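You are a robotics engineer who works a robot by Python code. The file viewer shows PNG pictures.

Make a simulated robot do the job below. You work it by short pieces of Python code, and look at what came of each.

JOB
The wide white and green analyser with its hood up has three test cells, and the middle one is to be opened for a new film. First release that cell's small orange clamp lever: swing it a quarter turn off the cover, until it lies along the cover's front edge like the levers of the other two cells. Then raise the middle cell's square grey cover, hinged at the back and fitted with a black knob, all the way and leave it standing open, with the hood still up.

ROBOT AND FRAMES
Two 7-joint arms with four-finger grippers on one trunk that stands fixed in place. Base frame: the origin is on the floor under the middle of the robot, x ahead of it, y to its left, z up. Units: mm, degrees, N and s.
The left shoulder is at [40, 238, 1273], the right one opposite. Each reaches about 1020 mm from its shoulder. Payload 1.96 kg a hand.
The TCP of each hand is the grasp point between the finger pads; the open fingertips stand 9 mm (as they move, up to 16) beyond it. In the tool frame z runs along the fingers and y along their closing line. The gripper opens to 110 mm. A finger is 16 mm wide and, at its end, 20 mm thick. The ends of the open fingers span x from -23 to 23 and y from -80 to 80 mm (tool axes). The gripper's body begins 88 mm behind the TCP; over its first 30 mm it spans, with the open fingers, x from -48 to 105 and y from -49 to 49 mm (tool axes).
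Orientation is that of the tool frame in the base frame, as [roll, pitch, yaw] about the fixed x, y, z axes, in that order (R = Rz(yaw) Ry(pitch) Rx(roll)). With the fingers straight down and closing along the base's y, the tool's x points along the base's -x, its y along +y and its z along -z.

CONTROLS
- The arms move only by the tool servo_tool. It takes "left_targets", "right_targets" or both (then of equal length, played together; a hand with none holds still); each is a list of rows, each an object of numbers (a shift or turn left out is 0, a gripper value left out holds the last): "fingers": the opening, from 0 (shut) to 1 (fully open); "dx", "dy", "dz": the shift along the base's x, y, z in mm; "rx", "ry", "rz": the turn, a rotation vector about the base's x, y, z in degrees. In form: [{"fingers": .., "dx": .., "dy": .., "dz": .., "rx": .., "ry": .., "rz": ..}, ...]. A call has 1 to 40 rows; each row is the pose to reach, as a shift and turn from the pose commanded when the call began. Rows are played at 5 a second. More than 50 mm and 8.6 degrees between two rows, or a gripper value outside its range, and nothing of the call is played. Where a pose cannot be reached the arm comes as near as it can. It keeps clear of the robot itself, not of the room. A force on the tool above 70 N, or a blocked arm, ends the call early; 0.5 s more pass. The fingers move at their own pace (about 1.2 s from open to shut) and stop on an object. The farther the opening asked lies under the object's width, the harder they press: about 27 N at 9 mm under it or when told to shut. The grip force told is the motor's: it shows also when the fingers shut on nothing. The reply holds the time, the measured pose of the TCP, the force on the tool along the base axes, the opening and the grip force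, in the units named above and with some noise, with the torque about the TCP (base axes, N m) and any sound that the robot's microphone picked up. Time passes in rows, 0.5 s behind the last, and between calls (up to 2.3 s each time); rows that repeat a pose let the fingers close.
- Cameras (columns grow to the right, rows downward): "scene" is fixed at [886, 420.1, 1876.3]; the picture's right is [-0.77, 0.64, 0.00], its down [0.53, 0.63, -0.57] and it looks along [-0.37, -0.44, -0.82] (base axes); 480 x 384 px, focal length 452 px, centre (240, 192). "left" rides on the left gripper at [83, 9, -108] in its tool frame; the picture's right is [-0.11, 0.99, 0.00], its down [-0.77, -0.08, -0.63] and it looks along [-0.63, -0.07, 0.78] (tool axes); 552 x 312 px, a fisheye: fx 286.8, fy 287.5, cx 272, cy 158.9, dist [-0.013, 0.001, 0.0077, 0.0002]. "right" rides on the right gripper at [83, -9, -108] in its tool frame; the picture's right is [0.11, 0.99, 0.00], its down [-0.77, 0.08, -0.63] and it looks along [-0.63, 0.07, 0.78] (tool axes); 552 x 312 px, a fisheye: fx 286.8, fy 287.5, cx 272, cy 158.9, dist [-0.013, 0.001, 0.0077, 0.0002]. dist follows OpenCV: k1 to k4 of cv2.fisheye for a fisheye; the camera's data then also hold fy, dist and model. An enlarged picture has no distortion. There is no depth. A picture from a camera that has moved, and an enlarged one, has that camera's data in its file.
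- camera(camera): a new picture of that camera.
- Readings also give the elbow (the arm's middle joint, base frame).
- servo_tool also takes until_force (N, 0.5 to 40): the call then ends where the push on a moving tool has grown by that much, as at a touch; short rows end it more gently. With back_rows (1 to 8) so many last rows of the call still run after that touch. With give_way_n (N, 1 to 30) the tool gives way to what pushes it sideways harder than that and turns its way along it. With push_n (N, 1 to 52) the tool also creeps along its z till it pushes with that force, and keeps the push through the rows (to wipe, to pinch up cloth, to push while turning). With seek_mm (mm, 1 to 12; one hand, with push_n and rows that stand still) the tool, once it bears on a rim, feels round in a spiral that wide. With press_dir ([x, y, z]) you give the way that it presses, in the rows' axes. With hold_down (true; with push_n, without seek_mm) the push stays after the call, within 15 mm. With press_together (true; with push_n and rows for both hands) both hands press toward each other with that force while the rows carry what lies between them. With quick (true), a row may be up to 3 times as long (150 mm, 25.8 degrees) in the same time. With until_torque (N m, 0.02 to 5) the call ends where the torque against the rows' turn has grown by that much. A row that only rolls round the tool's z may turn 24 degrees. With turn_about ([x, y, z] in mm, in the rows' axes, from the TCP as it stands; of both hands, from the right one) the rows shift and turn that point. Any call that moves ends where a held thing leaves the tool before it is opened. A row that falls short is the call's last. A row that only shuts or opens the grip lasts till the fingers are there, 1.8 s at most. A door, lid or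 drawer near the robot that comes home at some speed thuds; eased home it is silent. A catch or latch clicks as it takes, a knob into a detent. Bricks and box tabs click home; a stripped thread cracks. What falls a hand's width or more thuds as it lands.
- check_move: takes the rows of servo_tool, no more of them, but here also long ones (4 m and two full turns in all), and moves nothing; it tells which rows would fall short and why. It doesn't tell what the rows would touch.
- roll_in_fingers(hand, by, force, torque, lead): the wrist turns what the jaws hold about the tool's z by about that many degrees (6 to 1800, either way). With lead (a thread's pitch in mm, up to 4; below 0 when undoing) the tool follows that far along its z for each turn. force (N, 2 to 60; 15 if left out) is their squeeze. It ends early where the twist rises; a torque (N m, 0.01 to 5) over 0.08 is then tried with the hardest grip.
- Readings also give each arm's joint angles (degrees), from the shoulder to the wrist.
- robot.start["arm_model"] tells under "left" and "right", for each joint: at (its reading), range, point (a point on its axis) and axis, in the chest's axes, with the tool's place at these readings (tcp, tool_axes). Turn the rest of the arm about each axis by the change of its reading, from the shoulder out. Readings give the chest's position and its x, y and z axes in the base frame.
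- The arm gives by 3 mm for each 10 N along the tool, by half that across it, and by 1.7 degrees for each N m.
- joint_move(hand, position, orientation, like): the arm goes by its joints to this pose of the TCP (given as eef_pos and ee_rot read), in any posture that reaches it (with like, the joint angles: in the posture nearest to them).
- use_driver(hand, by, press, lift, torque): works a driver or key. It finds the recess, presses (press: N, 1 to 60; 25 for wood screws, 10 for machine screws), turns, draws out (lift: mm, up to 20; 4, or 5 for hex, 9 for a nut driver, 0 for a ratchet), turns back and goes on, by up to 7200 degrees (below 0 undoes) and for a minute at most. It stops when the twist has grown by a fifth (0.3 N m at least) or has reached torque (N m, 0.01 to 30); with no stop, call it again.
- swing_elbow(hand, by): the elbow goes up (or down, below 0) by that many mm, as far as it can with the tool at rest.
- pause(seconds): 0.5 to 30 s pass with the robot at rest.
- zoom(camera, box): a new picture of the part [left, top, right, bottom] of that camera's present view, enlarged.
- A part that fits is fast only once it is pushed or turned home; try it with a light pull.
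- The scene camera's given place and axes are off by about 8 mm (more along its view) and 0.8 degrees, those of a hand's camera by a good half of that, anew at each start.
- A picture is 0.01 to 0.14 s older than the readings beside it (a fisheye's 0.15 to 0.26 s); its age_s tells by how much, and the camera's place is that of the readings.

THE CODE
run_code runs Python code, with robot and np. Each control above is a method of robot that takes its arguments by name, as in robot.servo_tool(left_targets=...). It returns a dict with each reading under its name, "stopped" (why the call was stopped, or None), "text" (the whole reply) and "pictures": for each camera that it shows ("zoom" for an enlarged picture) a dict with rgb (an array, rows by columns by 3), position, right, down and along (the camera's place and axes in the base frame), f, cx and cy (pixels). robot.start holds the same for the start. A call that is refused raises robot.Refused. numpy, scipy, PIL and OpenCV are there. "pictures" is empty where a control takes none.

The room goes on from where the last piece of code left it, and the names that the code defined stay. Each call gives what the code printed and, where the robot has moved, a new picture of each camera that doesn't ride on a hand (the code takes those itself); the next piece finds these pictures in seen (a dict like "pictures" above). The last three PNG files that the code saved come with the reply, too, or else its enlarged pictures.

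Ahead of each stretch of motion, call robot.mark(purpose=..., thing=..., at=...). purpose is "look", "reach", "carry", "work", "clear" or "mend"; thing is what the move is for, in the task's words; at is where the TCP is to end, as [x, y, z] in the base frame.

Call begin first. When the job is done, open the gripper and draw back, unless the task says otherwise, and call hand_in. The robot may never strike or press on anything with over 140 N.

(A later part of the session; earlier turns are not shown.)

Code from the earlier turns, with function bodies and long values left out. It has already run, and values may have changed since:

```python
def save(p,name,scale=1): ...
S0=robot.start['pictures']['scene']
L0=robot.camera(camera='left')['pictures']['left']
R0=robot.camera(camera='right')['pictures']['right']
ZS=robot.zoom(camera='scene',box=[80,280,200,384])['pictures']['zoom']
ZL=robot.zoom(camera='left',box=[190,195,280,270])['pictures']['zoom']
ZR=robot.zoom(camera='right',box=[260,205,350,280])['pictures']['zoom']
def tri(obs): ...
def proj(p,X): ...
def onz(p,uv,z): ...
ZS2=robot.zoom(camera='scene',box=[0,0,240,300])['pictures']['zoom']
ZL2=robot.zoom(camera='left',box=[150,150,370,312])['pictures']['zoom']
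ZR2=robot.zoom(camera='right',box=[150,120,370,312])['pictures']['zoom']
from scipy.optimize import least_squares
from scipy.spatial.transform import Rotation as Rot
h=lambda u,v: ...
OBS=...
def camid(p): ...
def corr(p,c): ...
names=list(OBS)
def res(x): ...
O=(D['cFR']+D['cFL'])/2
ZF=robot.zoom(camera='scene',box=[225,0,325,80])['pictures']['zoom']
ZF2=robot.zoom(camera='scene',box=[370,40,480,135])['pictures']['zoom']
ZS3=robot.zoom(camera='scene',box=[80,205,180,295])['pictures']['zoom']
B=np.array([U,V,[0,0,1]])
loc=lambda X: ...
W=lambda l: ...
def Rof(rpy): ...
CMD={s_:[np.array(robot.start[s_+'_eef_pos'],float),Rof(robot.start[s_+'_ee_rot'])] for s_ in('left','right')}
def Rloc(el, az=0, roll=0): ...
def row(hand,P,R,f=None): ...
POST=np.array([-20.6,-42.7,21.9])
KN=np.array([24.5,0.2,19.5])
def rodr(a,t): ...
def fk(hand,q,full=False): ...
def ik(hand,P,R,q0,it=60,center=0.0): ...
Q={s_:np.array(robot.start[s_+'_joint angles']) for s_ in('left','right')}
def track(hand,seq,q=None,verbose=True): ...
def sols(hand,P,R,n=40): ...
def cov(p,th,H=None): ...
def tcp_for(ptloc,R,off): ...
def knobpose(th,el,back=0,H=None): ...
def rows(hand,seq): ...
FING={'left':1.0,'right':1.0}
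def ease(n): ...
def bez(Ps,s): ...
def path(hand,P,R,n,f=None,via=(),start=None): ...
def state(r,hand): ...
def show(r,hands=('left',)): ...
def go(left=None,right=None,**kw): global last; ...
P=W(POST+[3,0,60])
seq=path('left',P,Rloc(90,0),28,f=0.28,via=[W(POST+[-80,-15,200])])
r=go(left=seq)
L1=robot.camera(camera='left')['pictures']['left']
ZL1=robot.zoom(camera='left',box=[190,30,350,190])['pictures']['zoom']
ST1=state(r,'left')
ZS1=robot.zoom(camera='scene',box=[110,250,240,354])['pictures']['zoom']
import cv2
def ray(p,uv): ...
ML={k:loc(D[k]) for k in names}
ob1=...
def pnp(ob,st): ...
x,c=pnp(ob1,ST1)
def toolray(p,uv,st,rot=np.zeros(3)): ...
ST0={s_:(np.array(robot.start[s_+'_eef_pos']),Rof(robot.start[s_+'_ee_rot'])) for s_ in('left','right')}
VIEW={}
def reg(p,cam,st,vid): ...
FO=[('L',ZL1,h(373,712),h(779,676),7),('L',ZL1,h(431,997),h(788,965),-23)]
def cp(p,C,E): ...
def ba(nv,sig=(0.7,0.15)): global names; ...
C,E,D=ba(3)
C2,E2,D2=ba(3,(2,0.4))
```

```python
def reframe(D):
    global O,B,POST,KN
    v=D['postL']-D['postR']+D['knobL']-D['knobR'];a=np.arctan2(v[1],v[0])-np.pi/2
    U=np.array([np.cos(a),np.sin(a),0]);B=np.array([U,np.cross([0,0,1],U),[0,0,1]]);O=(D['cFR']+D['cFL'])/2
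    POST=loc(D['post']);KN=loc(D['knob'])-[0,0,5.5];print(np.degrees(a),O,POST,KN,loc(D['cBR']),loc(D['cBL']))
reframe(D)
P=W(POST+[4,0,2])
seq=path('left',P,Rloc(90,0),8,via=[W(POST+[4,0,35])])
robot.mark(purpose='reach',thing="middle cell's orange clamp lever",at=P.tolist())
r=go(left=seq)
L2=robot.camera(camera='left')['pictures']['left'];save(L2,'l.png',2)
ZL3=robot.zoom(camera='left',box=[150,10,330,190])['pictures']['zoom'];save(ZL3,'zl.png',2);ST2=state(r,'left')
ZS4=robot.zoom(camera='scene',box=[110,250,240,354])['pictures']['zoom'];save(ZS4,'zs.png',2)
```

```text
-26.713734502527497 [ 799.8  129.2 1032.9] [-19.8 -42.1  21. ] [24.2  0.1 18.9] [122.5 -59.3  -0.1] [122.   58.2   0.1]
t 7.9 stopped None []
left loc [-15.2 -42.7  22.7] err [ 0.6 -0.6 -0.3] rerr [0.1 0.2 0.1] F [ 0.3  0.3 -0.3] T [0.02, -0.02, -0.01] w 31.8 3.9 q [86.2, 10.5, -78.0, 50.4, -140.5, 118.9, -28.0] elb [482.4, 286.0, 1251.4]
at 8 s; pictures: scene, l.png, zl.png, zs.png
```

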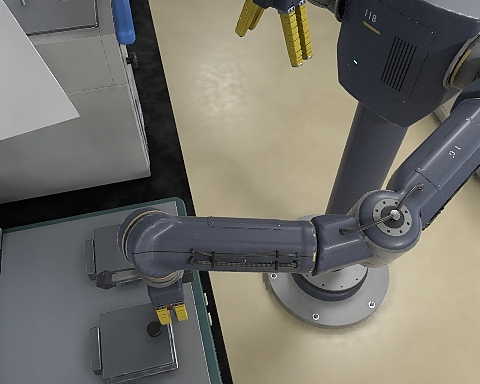

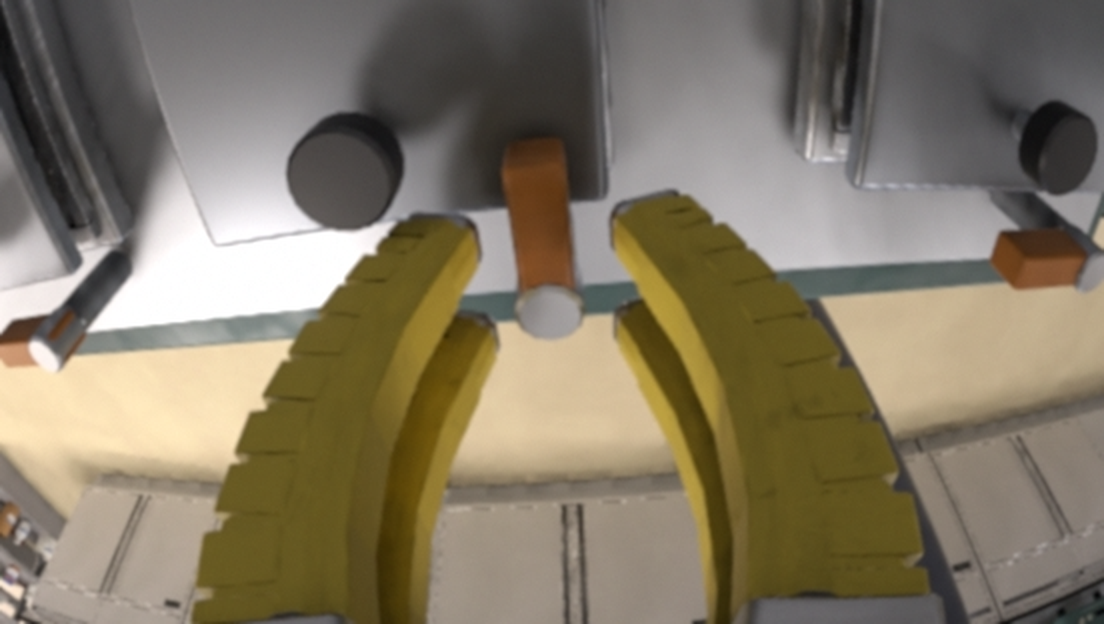

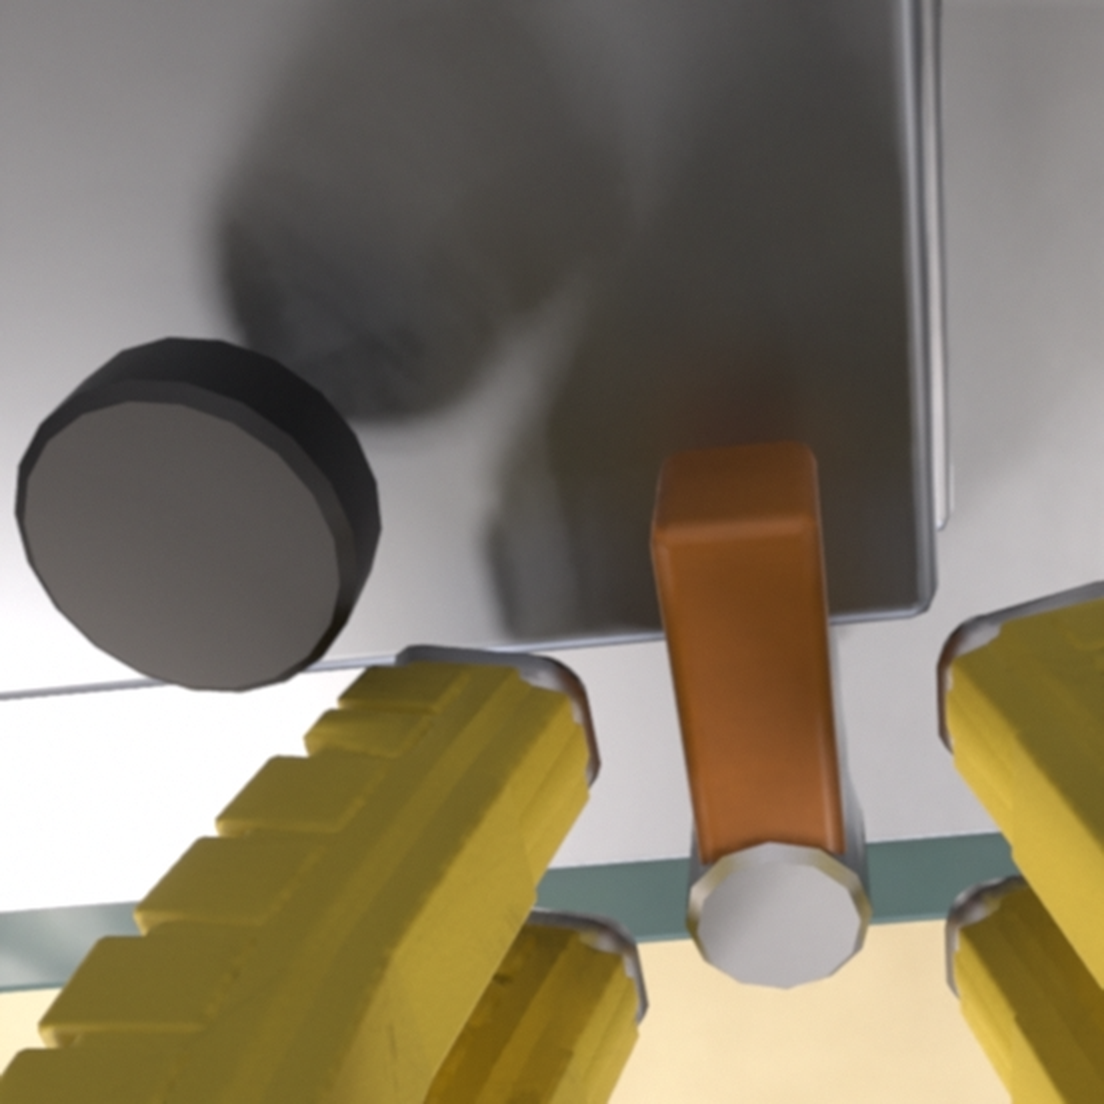

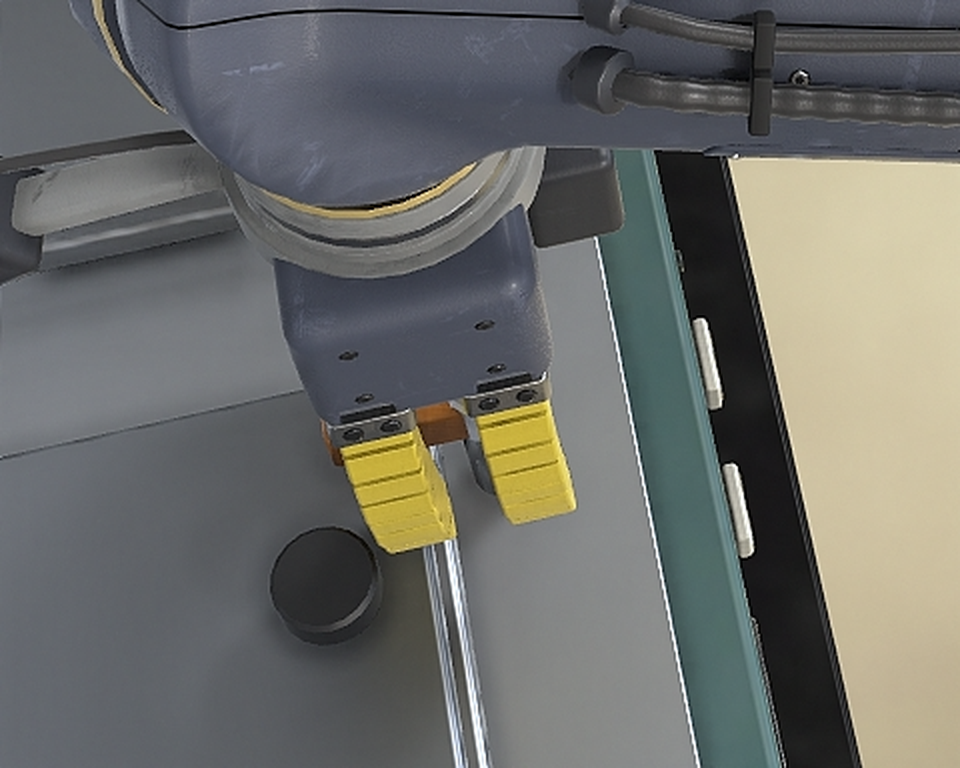

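```python
for p in(ZL3,L2):reg(p,'L',ST2,3)
ob2=[('post',ZL3,h(779,921)),('knob',ZL3,h(181,545)),('cFR',ZL3,h(930,615)),('levR',ZL3,h(821,519)),('levL',ZL3,h(652,534)),('cFL',L2,h(214,246)),('knobR',L2,h(1068,152)),('postL',L2,h(44,353))]
for k,p,uv in ob2:OBS[k].append((p,uv))
C,E,D=ba(4)
for k in names:print(k,loc(D[k]))
q=cp(ZL1,C,E)
for n,uv,xx in(('nearL_a',(322,577),23),('nearL_b',(373,712),7),('nearR_a',(812,528),23),('nearR_b',(779,676),7),('farL_a',(392,885),-7),('farL_b',(431,997),-23),('farR_a',(810,850),-7),('farR_b',(788,965),-23),('nearL_out',(145,562),23),('nearL_out2',(25,665),23)):
    o,d=toolray(q,h(*uv),ST1);print(n,o+d*(xx-o[0])/d[0])
q=cp(ZL3,C,E)
print('knob dia',np.linalg.norm(onz(q,h(17,510),D['knob'][2]-3)-onz(q,h(361,560),D['knob'][2]-3)),'hub',np.linalg.norm(onz(q,h(687,918),D['post'][2]-2)-onz(q,h(871,912),D['post'][2]-2)))
```

```text
cost 30.21823528601512 {'S': [-2.85, -0.4, -17.92, 0.07, 0.5, -0.19], 'L': [2.05, -2.02, -3.18, -0.07, 0.37, -0.23], 'R': [2.48, 1.88, -3.3, -0.56, -0.17, 0.11]} [[-0.12, -0.02, -0.25, 0.01, 0.06, -0.04], [-0.15, 0.08, 0.18, 0.13, -0.02, -0.04], [1.38, 0.11, -0.7, 0.05, -0.05, 0.06], [-1.05, -0.17, 0.91, -0.08, 0.01, 0.05]]
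post [-19.1 -41.5  19.7]
knob [25.2  0.9 23. ]
cFR [  0.8 -58.4  -1.3]
cFL [ 1.2 60.  -1.6]
cBR [123.7 -58.6  -1.6]
cBL [123.2  59.2  -1.3]
bFR [ -1.5 -61.7 -29.1]
bFL [ -3.   63.4 -29.2]
postR [ -18.2 -231.5   19.5]
knobR [  25.9 -189.8   22.7]
deckFR [ -54.4 -309.1  -40.4]
deckBL [319.2 308.2 -40.4]
levR [ 20.2 -48.   18.8]
levL [ 20.3 -34.9  18.6]
postL [-17.9 149.3  19.4]
knobL [ 25.8 190.9  22.7]
nearL_a [ 23.  -18.7  12.1]
nearL_b [  7.  -18.   17.9]
nearR_a [23.  18.6 12.8]
nearR_b [ 7.  16.1 18.1]
farL_a [ -7.  -18.2  12.1]
farL_b [-23.  -17.4  15.3]
farR_a [-7.  17.9 12.3]
farR_b [-23.  16.  16.]
nearL_out [ 23.  -33.4  17.3]
nearL_out2 [ 23.  -39.6   2.7]
knob dia 26.651452269948066 hub 17.940791067624154
at 8 s; pictures: none, as the robot has not moved
```

```python
reframe(D)
print(loc(CMD['left'][0])-POST)
P=W(POST+[3.3,0,2.5])
robot.mark(purpose='reach',thing="middle cell's orange clamp lever",at=P.tolist())
r=go(left=[(P,CMD['left'][1],0.0)]*3)
ZL4=robot.zoom(camera='left',box=[190,40,350,200])['pictures']['zoom'];save(ZL4,'zl.png',2)
```

```text
-26.72363610441054 [ 801.   129.5 1031.5] [-20.  -42.3  21.2] [24.2  0.1 19. ] [122.8 -59.4  -0.1] [122.3  58.4   0.1]
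[ 3.2 -0.7  3.3]
t 8.8 stopped None []
left loc [-16.8 -41.6  24.8] err [-0.1  0.7  1.2] rerr [0.1 0.2 0.1] F [0.  2.4 1.4] T [-0.01, -0.02, 0.05] w 11.7 28.2 q [86.3, 10.5, -78.0, 50.3, -140.5, 118.9, -28.1] elb [482.4, 286.0, 1251.4]
at 9 s; pictures: scene, zl.png
```

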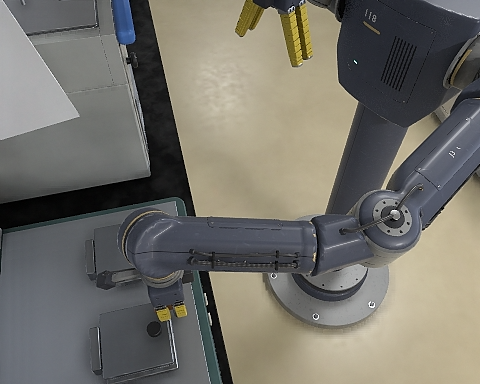

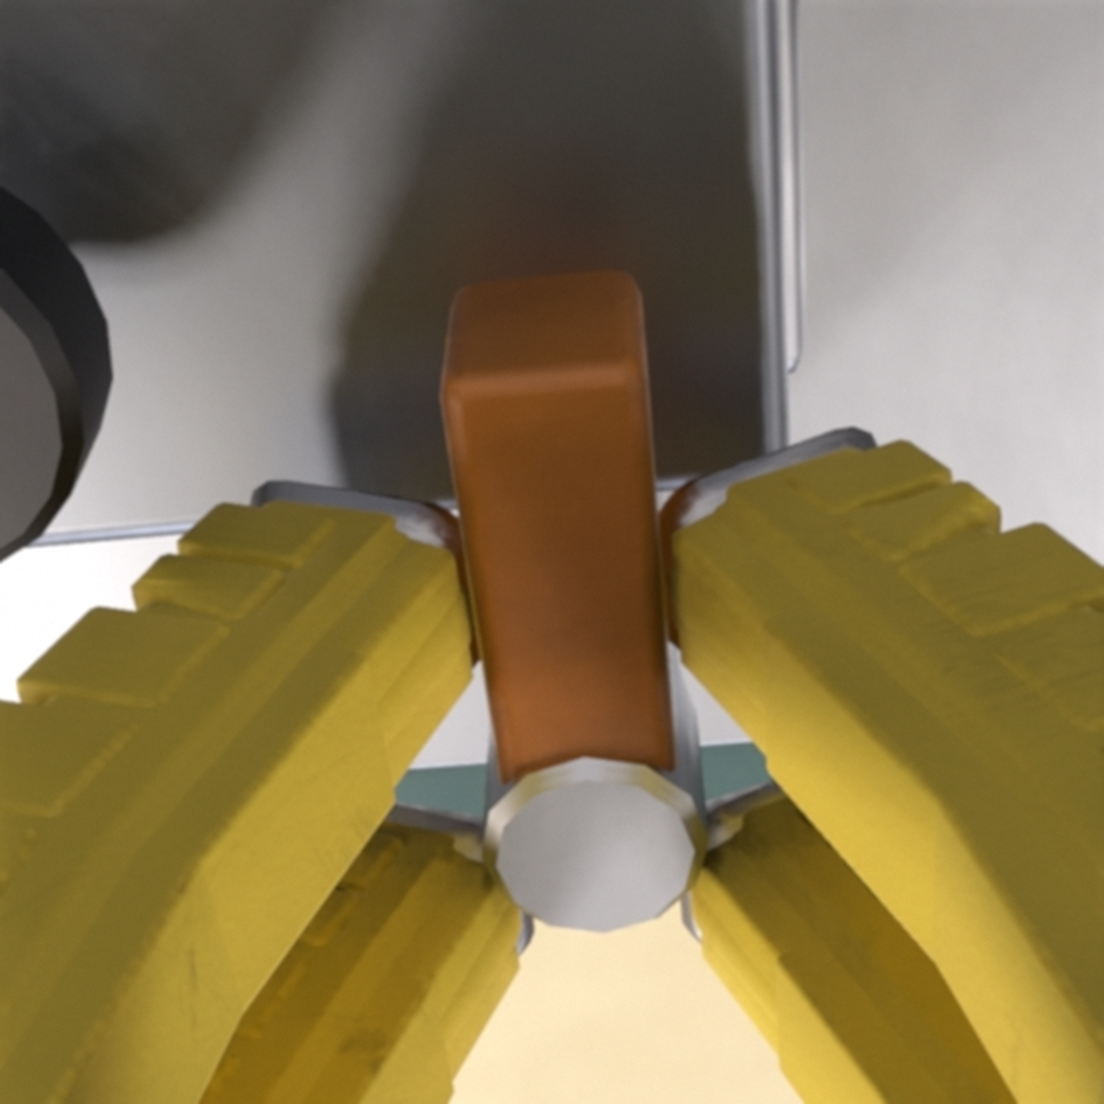

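```python
PC=POST+[0,0.4,2.7]
def levpose(a): return (W(PC+3.3*np.array([np.cos(np.radians(a)),np.sin(np.radians(a)),0])),Rloc(90,a),None)
seq=[levpose(90*s) for s in ease(18)]
print(robot.check_move(left_targets=rows('left',seq))['text'])
robot.mark(purpose='work',thing="middle cell's orange clamp lever",at=seq[-1][0].tolist())
r=go(left=seq,until_torque=0.9);print(r['text'])
L3=robot.camera(camera='left')['pictures']['left'];save(L3,'l.png',2)
ZL5=robot.zoom(camera='left',box=[220,10,420,210])['pictures']['zoom'];save(ZL5,'zl.png',2);ST3=state(r,'left')
ZS5=robot.zoom(camera='scene',box=[110,260,240,364])['pictures']['zoom'];save(ZS5,'zs.png',2)
```

```text
every row is in reach
t 12.8 stopped None []
left loc [-21.1 -35.8  23.1] err [-1.1  2.8 -0.7] rerr [-0.   0.1  0.1] F [-5.7  4.3  1.4] T [0.04, 0.04, -0.12] w 11.7 27.7 q [85.8, 11.5, -77.1, 51.6, -141.4, 119.6, 61.7] elb [477.5, 296.5, 1248.3]
t: 12.8
left_eef_pos: [766.1, 107.0, 1054.6]
left_ee_rot: [-179.9, 0.0, 63.4]
left_ft_force: [-3.2, 6.4, 1.4]
left_wrist_torque: [0.05, 0.02, -0.12]
left_width: 11.7
left_finger_force: 27.7
left_joint angles: [85.8, 11.5, -77.1, 51.6, -141.4, 119.6, 61.7]
left_elbow: [477.5, 296.5, 1248.3]
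right_eef_pos: [351.1, -100.7, 1312.3]
right_ee_rot: [-180.0, 0.0, -172.7]
right_ft_force: [-0.6, -0.2, -0.5]
right_wrist_torque: [-0.01, 0.01, -0.01]
right_width: 110.1
right_finger_force: 0.1
right_joint angles: [113.3, 29.3, -68.5, 124.6, -100.5, 129.8, -130.3]
right_elbow: [406.7, -427.6, 1444.9]
left joints allow a turn about the tool's z of: [240.0, -120.0]
chest position: [0.3, 1.1, 1271.9]
chest axes: [[1.0, 0.0001, 0.0002], [-0.0001, 1.0, -0.0003], [-0.0002, 0.0003, 1.0]]
at 13 s; pictures: scene, l.png, zl.png, zs.png
```

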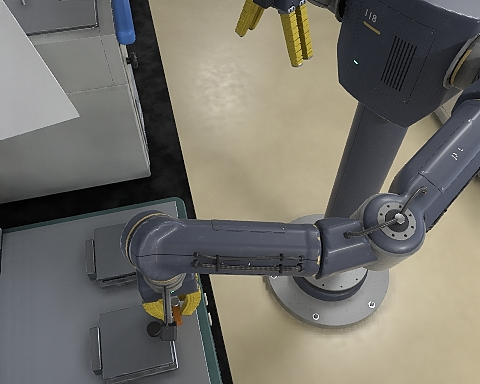

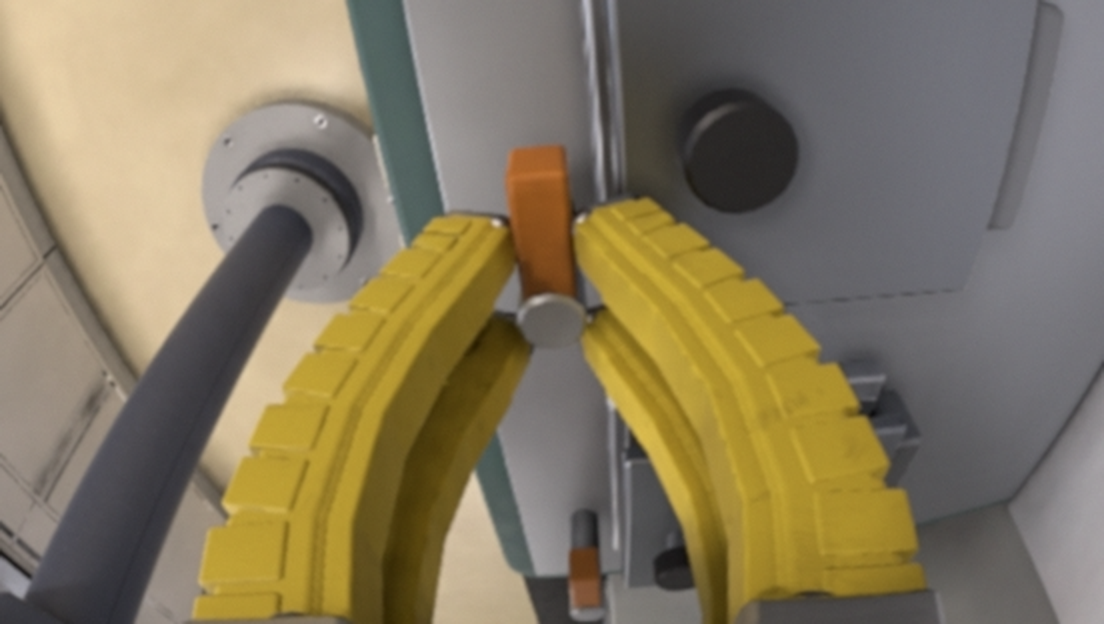

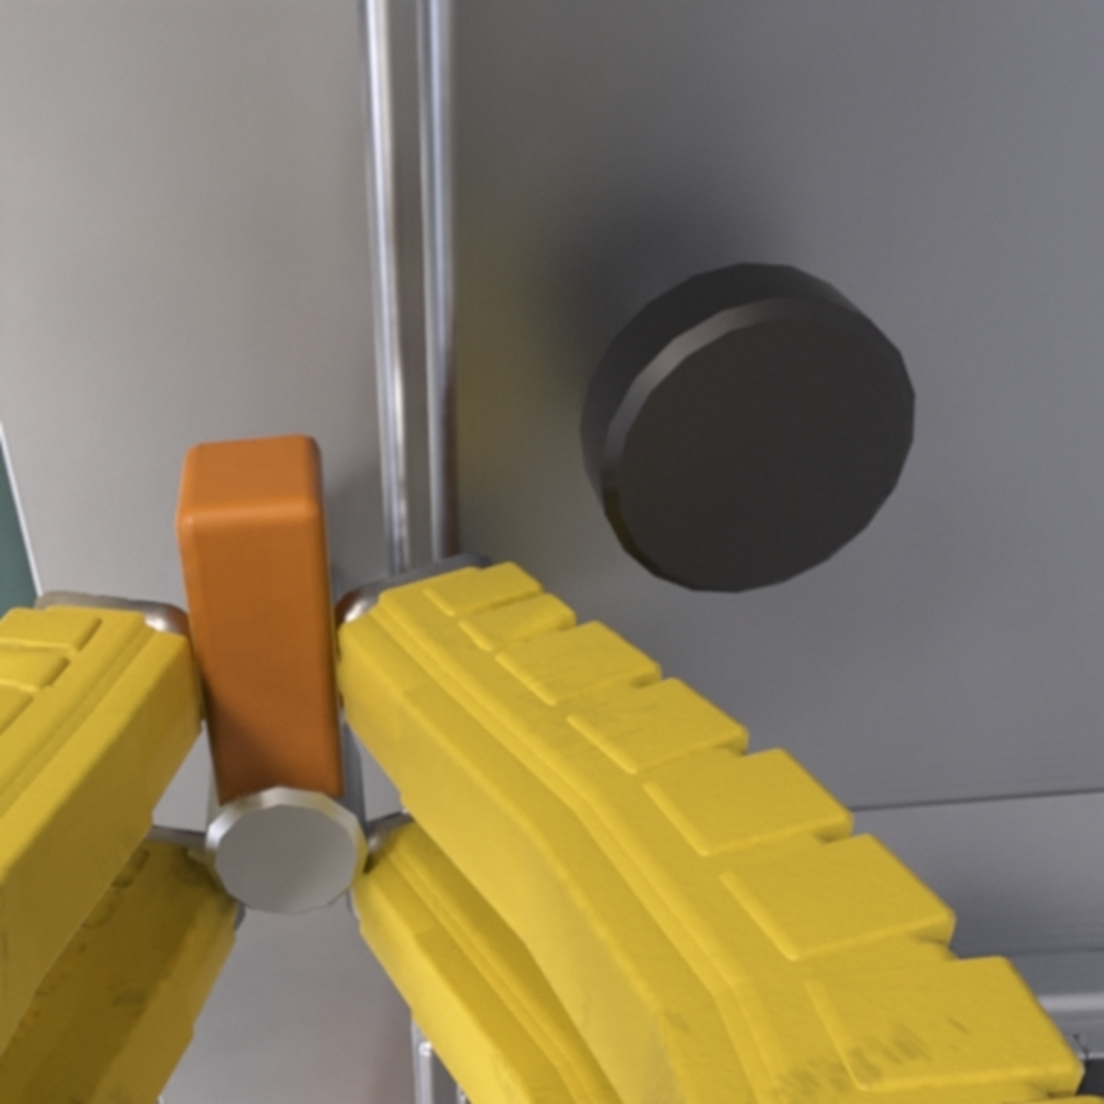

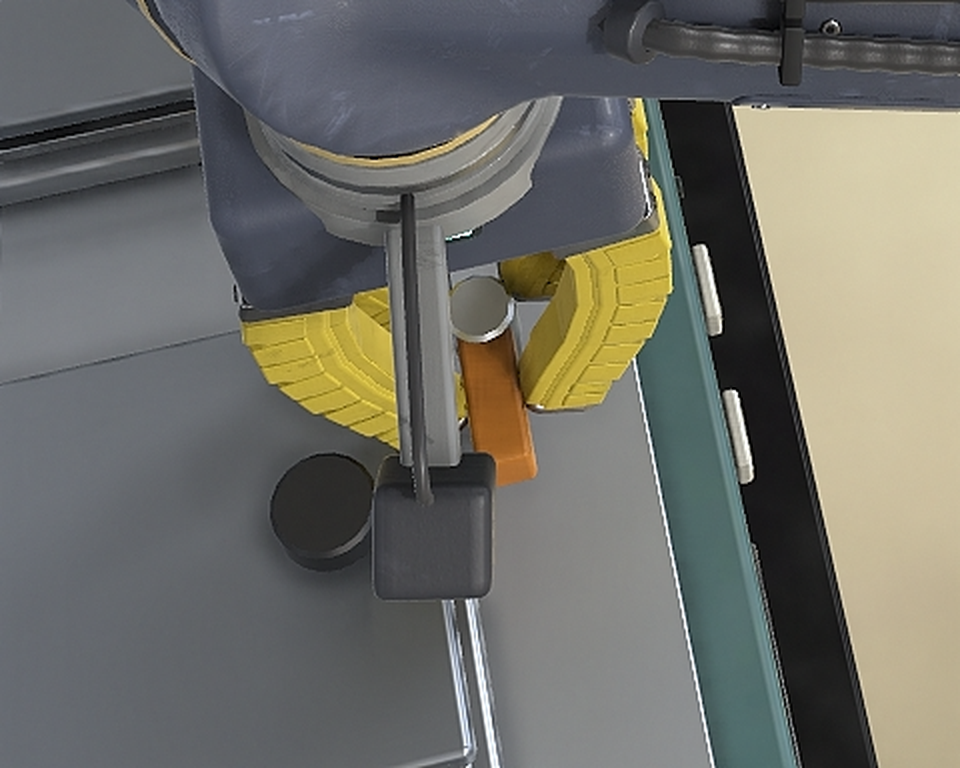

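```python
for p in(ZL5,L3):reg(p,'L',ST3,4)
reg(ZS5,'S',None,None)
for k,p,uv in [('post',ZL5,h(286,857)),('knob',ZL5,h(764,456)),('cBR',L3,h(963,290))]:OBS[k].append((p,uv))
C,E,D=ba(5)
for k in names[:6]:print(k,loc(D[k]))
q=cp(ZL5,C,E);z=D['levR'][2]
a=[loc(onz(q,h(*uv),z)) for uv in((179,520),(217,795),(324,505),(343,790))]
for i in(0,2):d=a[i]-a[i+1];print('lever',np.degrees(np.arctan2(d[1],d[0])),a[i])
d=loc(onz(q,h(438,5),O[2]))-loc(onz(q,h(443,550),O[2]));print('edge',np.degrees(np.arctan2(d[1],d[0])))
ZH=robot.zoom(camera='left',box=[410,170,470,230])['pictures']['zoom'];save(ZH,'zh.png',2)
ZH2=robot.zoom(camera='left',box=[440,0,552,150])['pictures']['zoom'];save(ZH2,'zh2.png',2)
ZR3=robot.zoom(camera='right',box=[260,205,350,280])['pictures']['zoom'];save(ZR3,'zr.png',2)
```

```text
cost 33.80758708487996 {'S': [-3.58, -0.9, -18.6, 0.1, 0.51, -0.17], 'L': [1.13, -2.03, -2.49, -0.06, 0.38, -0.24], 'R': [2.1, 2.56, -3.01, -0.55, -0.16, 0.1]} [[-0.19, -0.02, -0.3, 0.02, 0.07, -0.03], [-0.13, 0.12, 0.16, 0.13, -0.02, -0.04], [1.32, 0.17, -0.31, 0.05, -0.04, 0.07], [-1.09, -0.1, 1.39, -0.08, 0.01, 0.06], [0.17, -0.16, -0.81, 0.01, 0.01, -0.03]]
post [-20.9 -42.3  21.4]
knob [23.5  0.1 24.6]
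cFR [ -0.9 -59.1   0.3]
cFL [-0.6 59.   0.1]
cBR [122.  -59.2   0.1]
cBL [121.3  58.3   0.3]
lever 89.35501809126711 [-27.7  -2.5  20.4]
lever 89.50399453948488 [-14.3  -2.4  20.4]
edge 89.63316322657103
at 13 s; pictures: zh.png, zh2.png, zr.png
```

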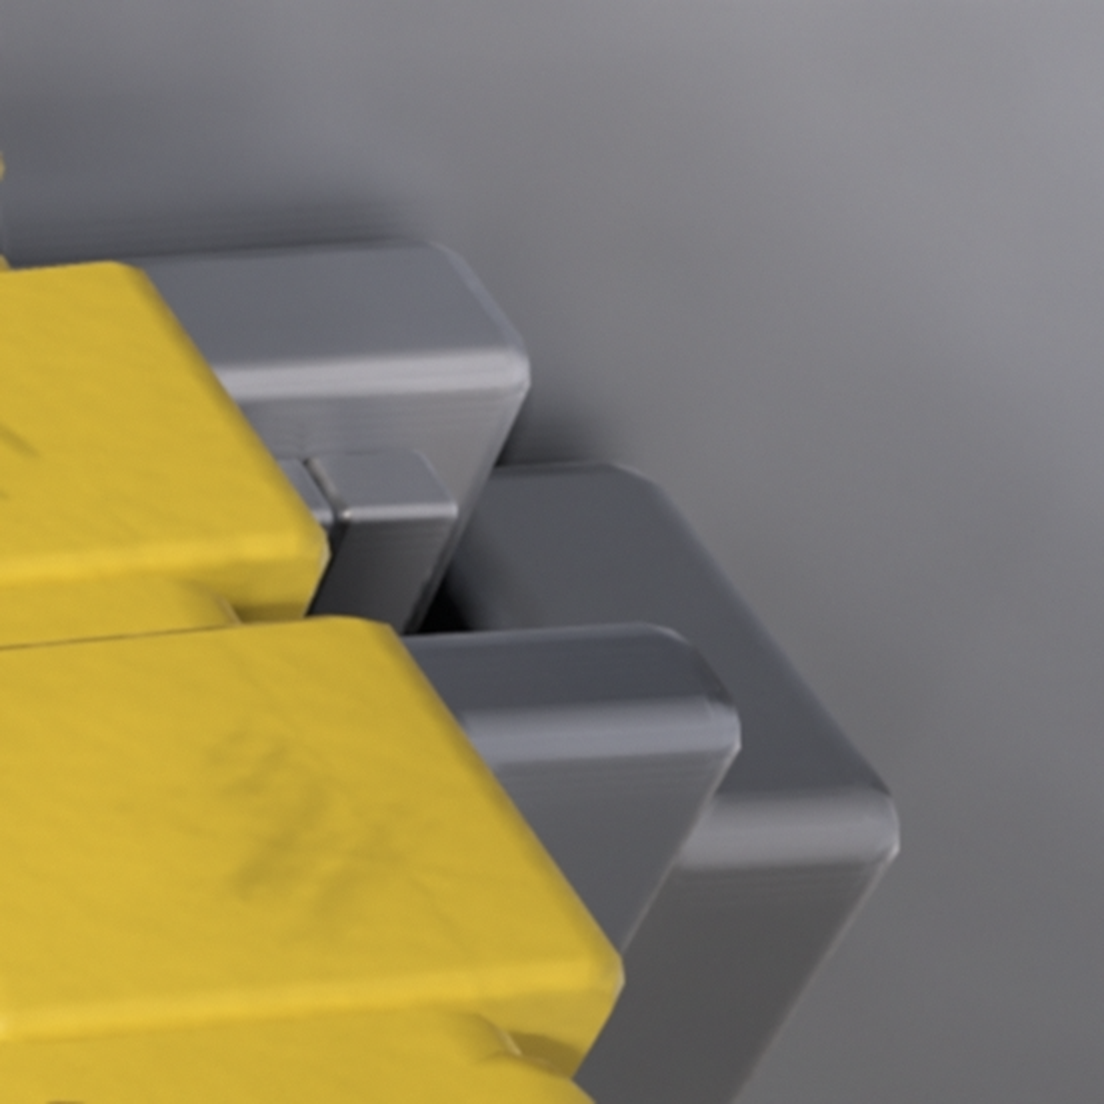

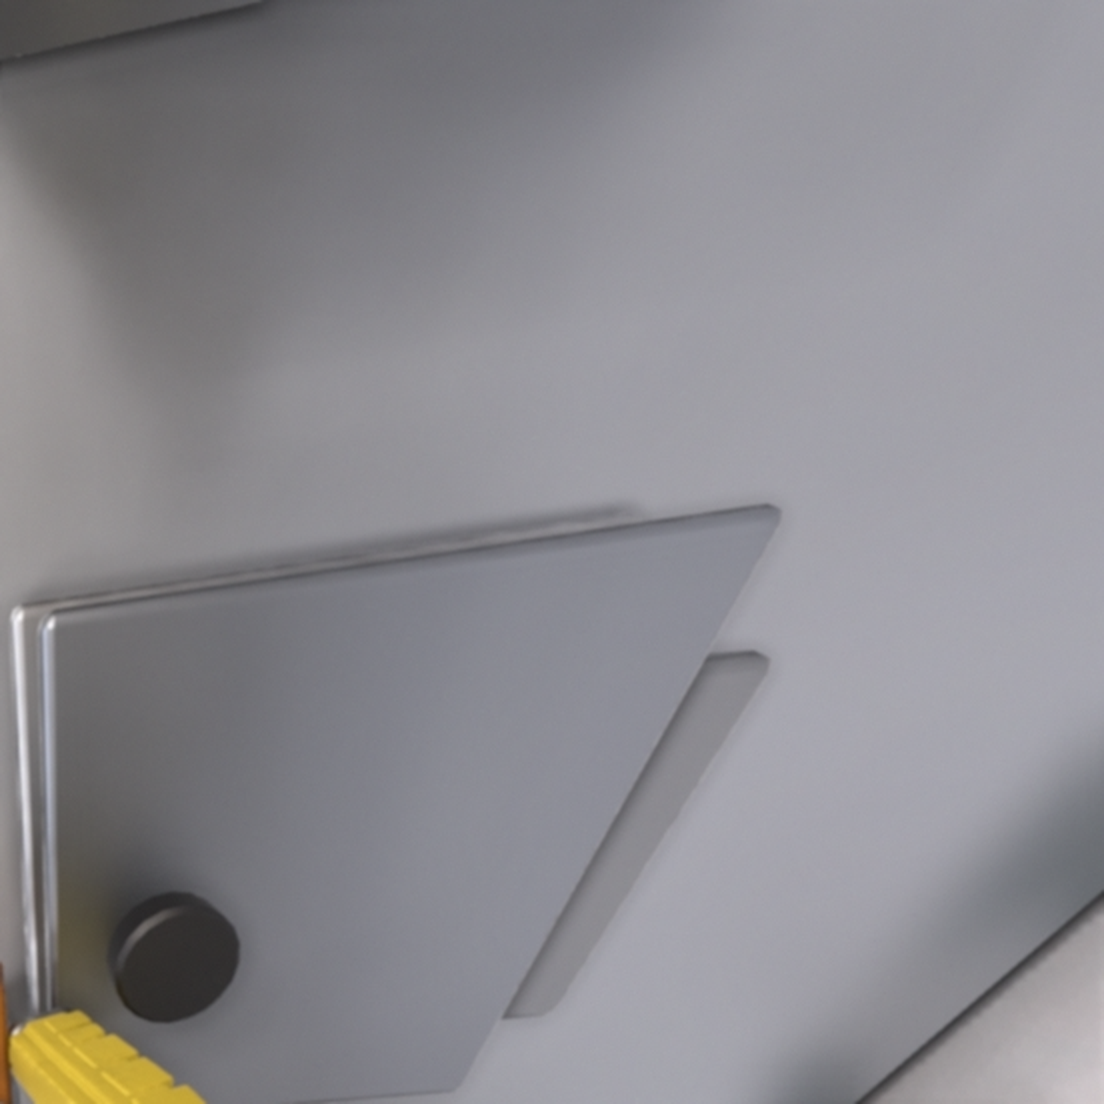

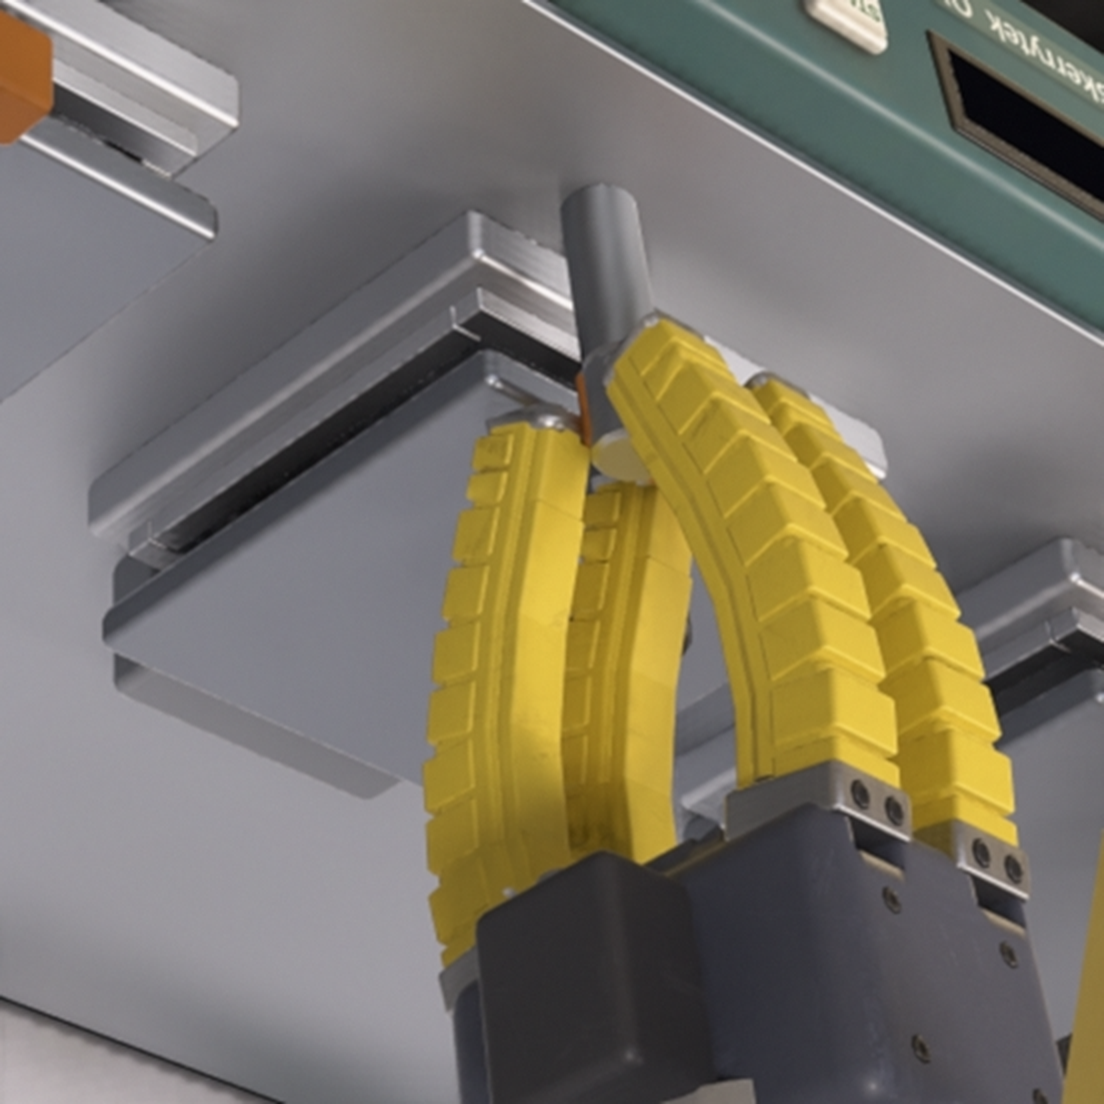

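```python
reframe(D)
reg(S0,'S',None,None)
s2,r0,l0=cp(ZS2,C,E),cp(R0,C,E),cp(L0,C,E)
for k,o in {'bath bottom corner':[(s2,h(385,449)),(r0,h(318,208)),(l0,h(178,262))],'bath knob':[(s2,h(346,153)),(r0,h(101,367))],'blue end':[(s2,h(330,108)),(r0,h(140,572))]}.items():
    X,e=tri(o);print(k,X,loc(X),e)
for uv in((300,88),(258,92),(322,215)):
    o,d=ray(s2,h(*uv));o=loc(o);d=B@d;print(uv,o+d*(-490-o[1])/d[1])
print('shoulder R',loc([40,-238,1273]))
for el,az in((15,35),(20,45)):
  for P in([-40,-150,90],[135,-30,85]):
    print(el,az,P);last_=None
    for q in sols('right',W(P),Rloc(el,az,90),50):
        e=loc(fk('right',q,True)[2][3])
        if last_ is None or np.linalg.norm(e-last_)>40: print('  ',np.round(q),np.round(e));last_=e
```

```text
-26.707219810218163 [ 800.3  129.8 1031.7] [-20.1 -42.3  21.2] [24.2  0.1 18.9] [122.8 -59.2  -0.1] [122.1  58.3   0.1]
bath bottom corner [ 586.5 -287.8  901. ] [  -3.3 -469.2 -130.7] [0.5, 1.3, 1.5]
bath knob [ 532.  -344.  1217.8] [ -26.8 -543.9  186.2] [1.7, 1.7]
blue end [ 569.7 -272.9 1323.8] [ -25.  -463.4  292.2] [4.0, 4.0]
(300, 88) [  -6.3 -490.   289.3]
(258, 92) [  24.5 -490.   290.7]
(322, 215) [   1.4 -490.   167.2]
shoulder R [-513.9 -670.3  241.3]
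15 35 [-40, -150, 90]
   [ 28. -19. -19. 112.   4. -82. -62.] [-383. -434. -111.]
   [ 34.  -6. -31. 112.  10. -89. -41.] [-301. -494. -106.]
   [ 37.  -1. -36. 112.  12. -92. -33.] [-268. -516.  -94.]
   [ 41.   4. -42. 112.  15. -95. -25.] [-234. -537.  -77.]
   [  57.   16.  -64.  112.   25. -100.    3.] [-140. -585.   18.]
   [  85.   20.  -98.  112.   37. -100.   36.] [ -80. -588.  197.]
   [  98.   16. -115.  112.   41.  -97.   52.] [ -86. -561.  289.]
   [ 105.   13. -123.  112.   42.  -94.   60.] [-100. -541.  335.]
   [ 117.    2. -140.  112.   43.  -87.   76.] [-152. -483.  417.]
   [ 29. -16. -21. 112. 137.  84.  74.] [-367. -447. -113.]
   [ 45.   7. -47. 112. 139.  96. 104.] [-206. -553.  -56.]
   [ 51.  12. -55. 112. 141.  98. 113.] [-171. -571.  -23.]
15 35 [135, -30, 85]
   [ 52. -21.  -6.  64.  -6. -51. -67.] [-277. -374.   11.]
   [ 54. -12. -23.  64.   0. -55. -50.] [-232. -415.   13.]
   [ 59.  -4. -39.  64.   7. -58. -34.] [-188. -451.   35.]
   [ 67.   3. -60.  64.  15. -59. -15.] [-144. -481.   85.]
   [ 86.   7. -99.  64.  27. -57.  16.] [-110. -489.  206.]
   [ 104.   -3. -140.   64.   34.  -47.   49.] [-148. -433.  323.]
   [ 52. -18. -10.  64. 148.  52.  90.] [-266. -385.    9.]
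   [ 56.  -8. -29.  64. 153.  56. 106.] [-215. -430.   19.]
   [ 60.  -2. -43.  64. 157.  58. 118.] [-180. -457.   42.]
   [ 66.   3. -58.  64. 162.  59. 131.] [-148. -479.   78.]
20 45 [-40, -150, 90]
   [ 30. -21. -11. 113.  21. -92. -72.] [-378. -418.  -98.]
   [ 41.   4. -35. 113.  29. -93. -37.] [-233. -541.  -77.]
   [ 57.  19. -59. 113.  34. -90. -10.] [-132. -609.   23.]
   [ 77.  25. -85. 113.  36. -85.  13.] [ -82. -628.  150.]
   [ 38.  -1. -30. 113. 152.  94.  81.] [-261. -519.  -90.]
   [ 45.   9. -42. 113. 156.  93.  96.] [-200. -565.  -54.]
   [ 61.  21. -64. 113. 162.  90. 122.] [-119. -616.   46.]
20 45 [135, -30, 85]
   [ 54. -19.  -1.  65.  13. -59. -83.] [-262. -378.   22.]
   [ 60.  -1. -38.  65.  25. -57. -51.] [-172. -466.   45.]
   [ 65.   4. -51.  65.  29. -54. -39.] [-144. -490.   76.]
   [ 80.  10. -83.  65.  33. -47. -14.] [-105. -515.  167.]
   [  88.   10. -100.   65.   34.  -42.    1.] [-100. -511.  223.]
   [  98.    6. -121.   65.   32.  -36.   20.] [-111. -490.  284.]
   [ 103.    3. -132.   65.   29.  -33.   34.] [-125. -471.  317.]
   [ 54. -19.  -2.  65. 162.  59.  66.] [-260. -380.   21.]
at 13 s; pictures: none, as the robot has not moved
```

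```python
Z=robot.zoom(camera='right',box=[195,172,290,245])['pictures']['zoom']
def gam(p,n,g=0.5,s=2):save({'rgb':255*(np.asarray(p['rgb'])/255.)**g},n,s)
gam(Z,'a.png');gam({'rgb':ZL['rgb'][110:320,150:450]},'b.png',0.5,4)
for th,el in((70,50),(70,55),(75,55),(80,55)):
    HG=np.array([123.,0,-4]);track('left',[knobpose(0,35),knobpose(th,el)])
print('edge')
def edgepose(th,el,d=8,v=38,az=0):
    R=Rloc(el,az,-90);return tcp_for(cov([d,v,-3.5],th),R,[0,0,13]),R
seq=[(W([-30,-30,70]),Rloc(85,0,-90)),edgepose(0,40,-30),edgepose(0,40),edgepose(40,45),edgepose(70,45),edgepose(90,45),edgepose(100,45),edgepose(110,40),edgepose(120,35)]
track('left',seq);print(robot.check_move(left_targets=rows('left',seq))['text'])
```

```text
[  74.   32.  -75.   86. -146.   54.   20.] 0.0 0.0 elbow [ 418.  448. 1173.]
[  89.   14.  -79.   49. -123.   68.   -9.] 0.1 0.1 elbow [ 478.  312. 1275.]
[  74.   32.  -75.   86. -146.   54.   20.] 0.0 0.0 elbow [ 418.  448. 1173.]
[  91.   10.  -81.   41. -119.   73.  -15.] 0.2 0.2 elbow [ 481.  283. 1289.]
[  74.   32.  -75.   86. -146.   54.   20.] 0.0 0.0 elbow [ 418.  448. 1173.]
[  92.    8.  -80.   36. -119.   73.  -18.] 0.1 0.0 elbow [ 483.  265. 1291.]
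[  74.   32.  -75.   86. -146.   54.   20.] 0.0 0.0 elbow [ 418.  448. 1173.]
[  92.    5.  -80.   30. -117.   73.  -22.] 0.1 0.0 elbow [ 483.  243. 1293.]
edge
[  88.   16.  -74.   61. -142.  120.   65.] 0.0 0.0 elbow [ 474.  332. 1264.]
[  56.   34.  -48.   93. -153.   73.   87.] 0.0 0.0 elbow [ 368.  465. 1078.]
[  59.   30.  -49.   85. -153.   72.   85.] 0.0 0.0 elbow [ 390.  435. 1084.]
[  70.   26.  -52.   78. -149.   81.   80.] 0.0 0.0 elbow [ 431.  410. 1153.]
[  76.   20.  -52.   64. -147.   80.   75.] 0.0 0.0 elbow [ 458.  363. 1190.]
[  79.   14.  -51.   51. -145.   77.   70.] 0.0 0.0 elbow [ 473.  317. 1213.]
[  81.   10.  -51.   43. -144.   74.   67.] 0.0 0.0 elbow [ 478.  288. 1226.]
[  79.    8.  -48.   41. -143.   66.   67.] 0.0 0.0 elbow [ 478.  278. 1214.]
[  78.    7.  -45.   38. -142.   58.   66.] 0.0 0.0 elbow [ 477.  266. 1202.]
every row is in reach
at 13 s; pictures: scene, a.png, b.png
```

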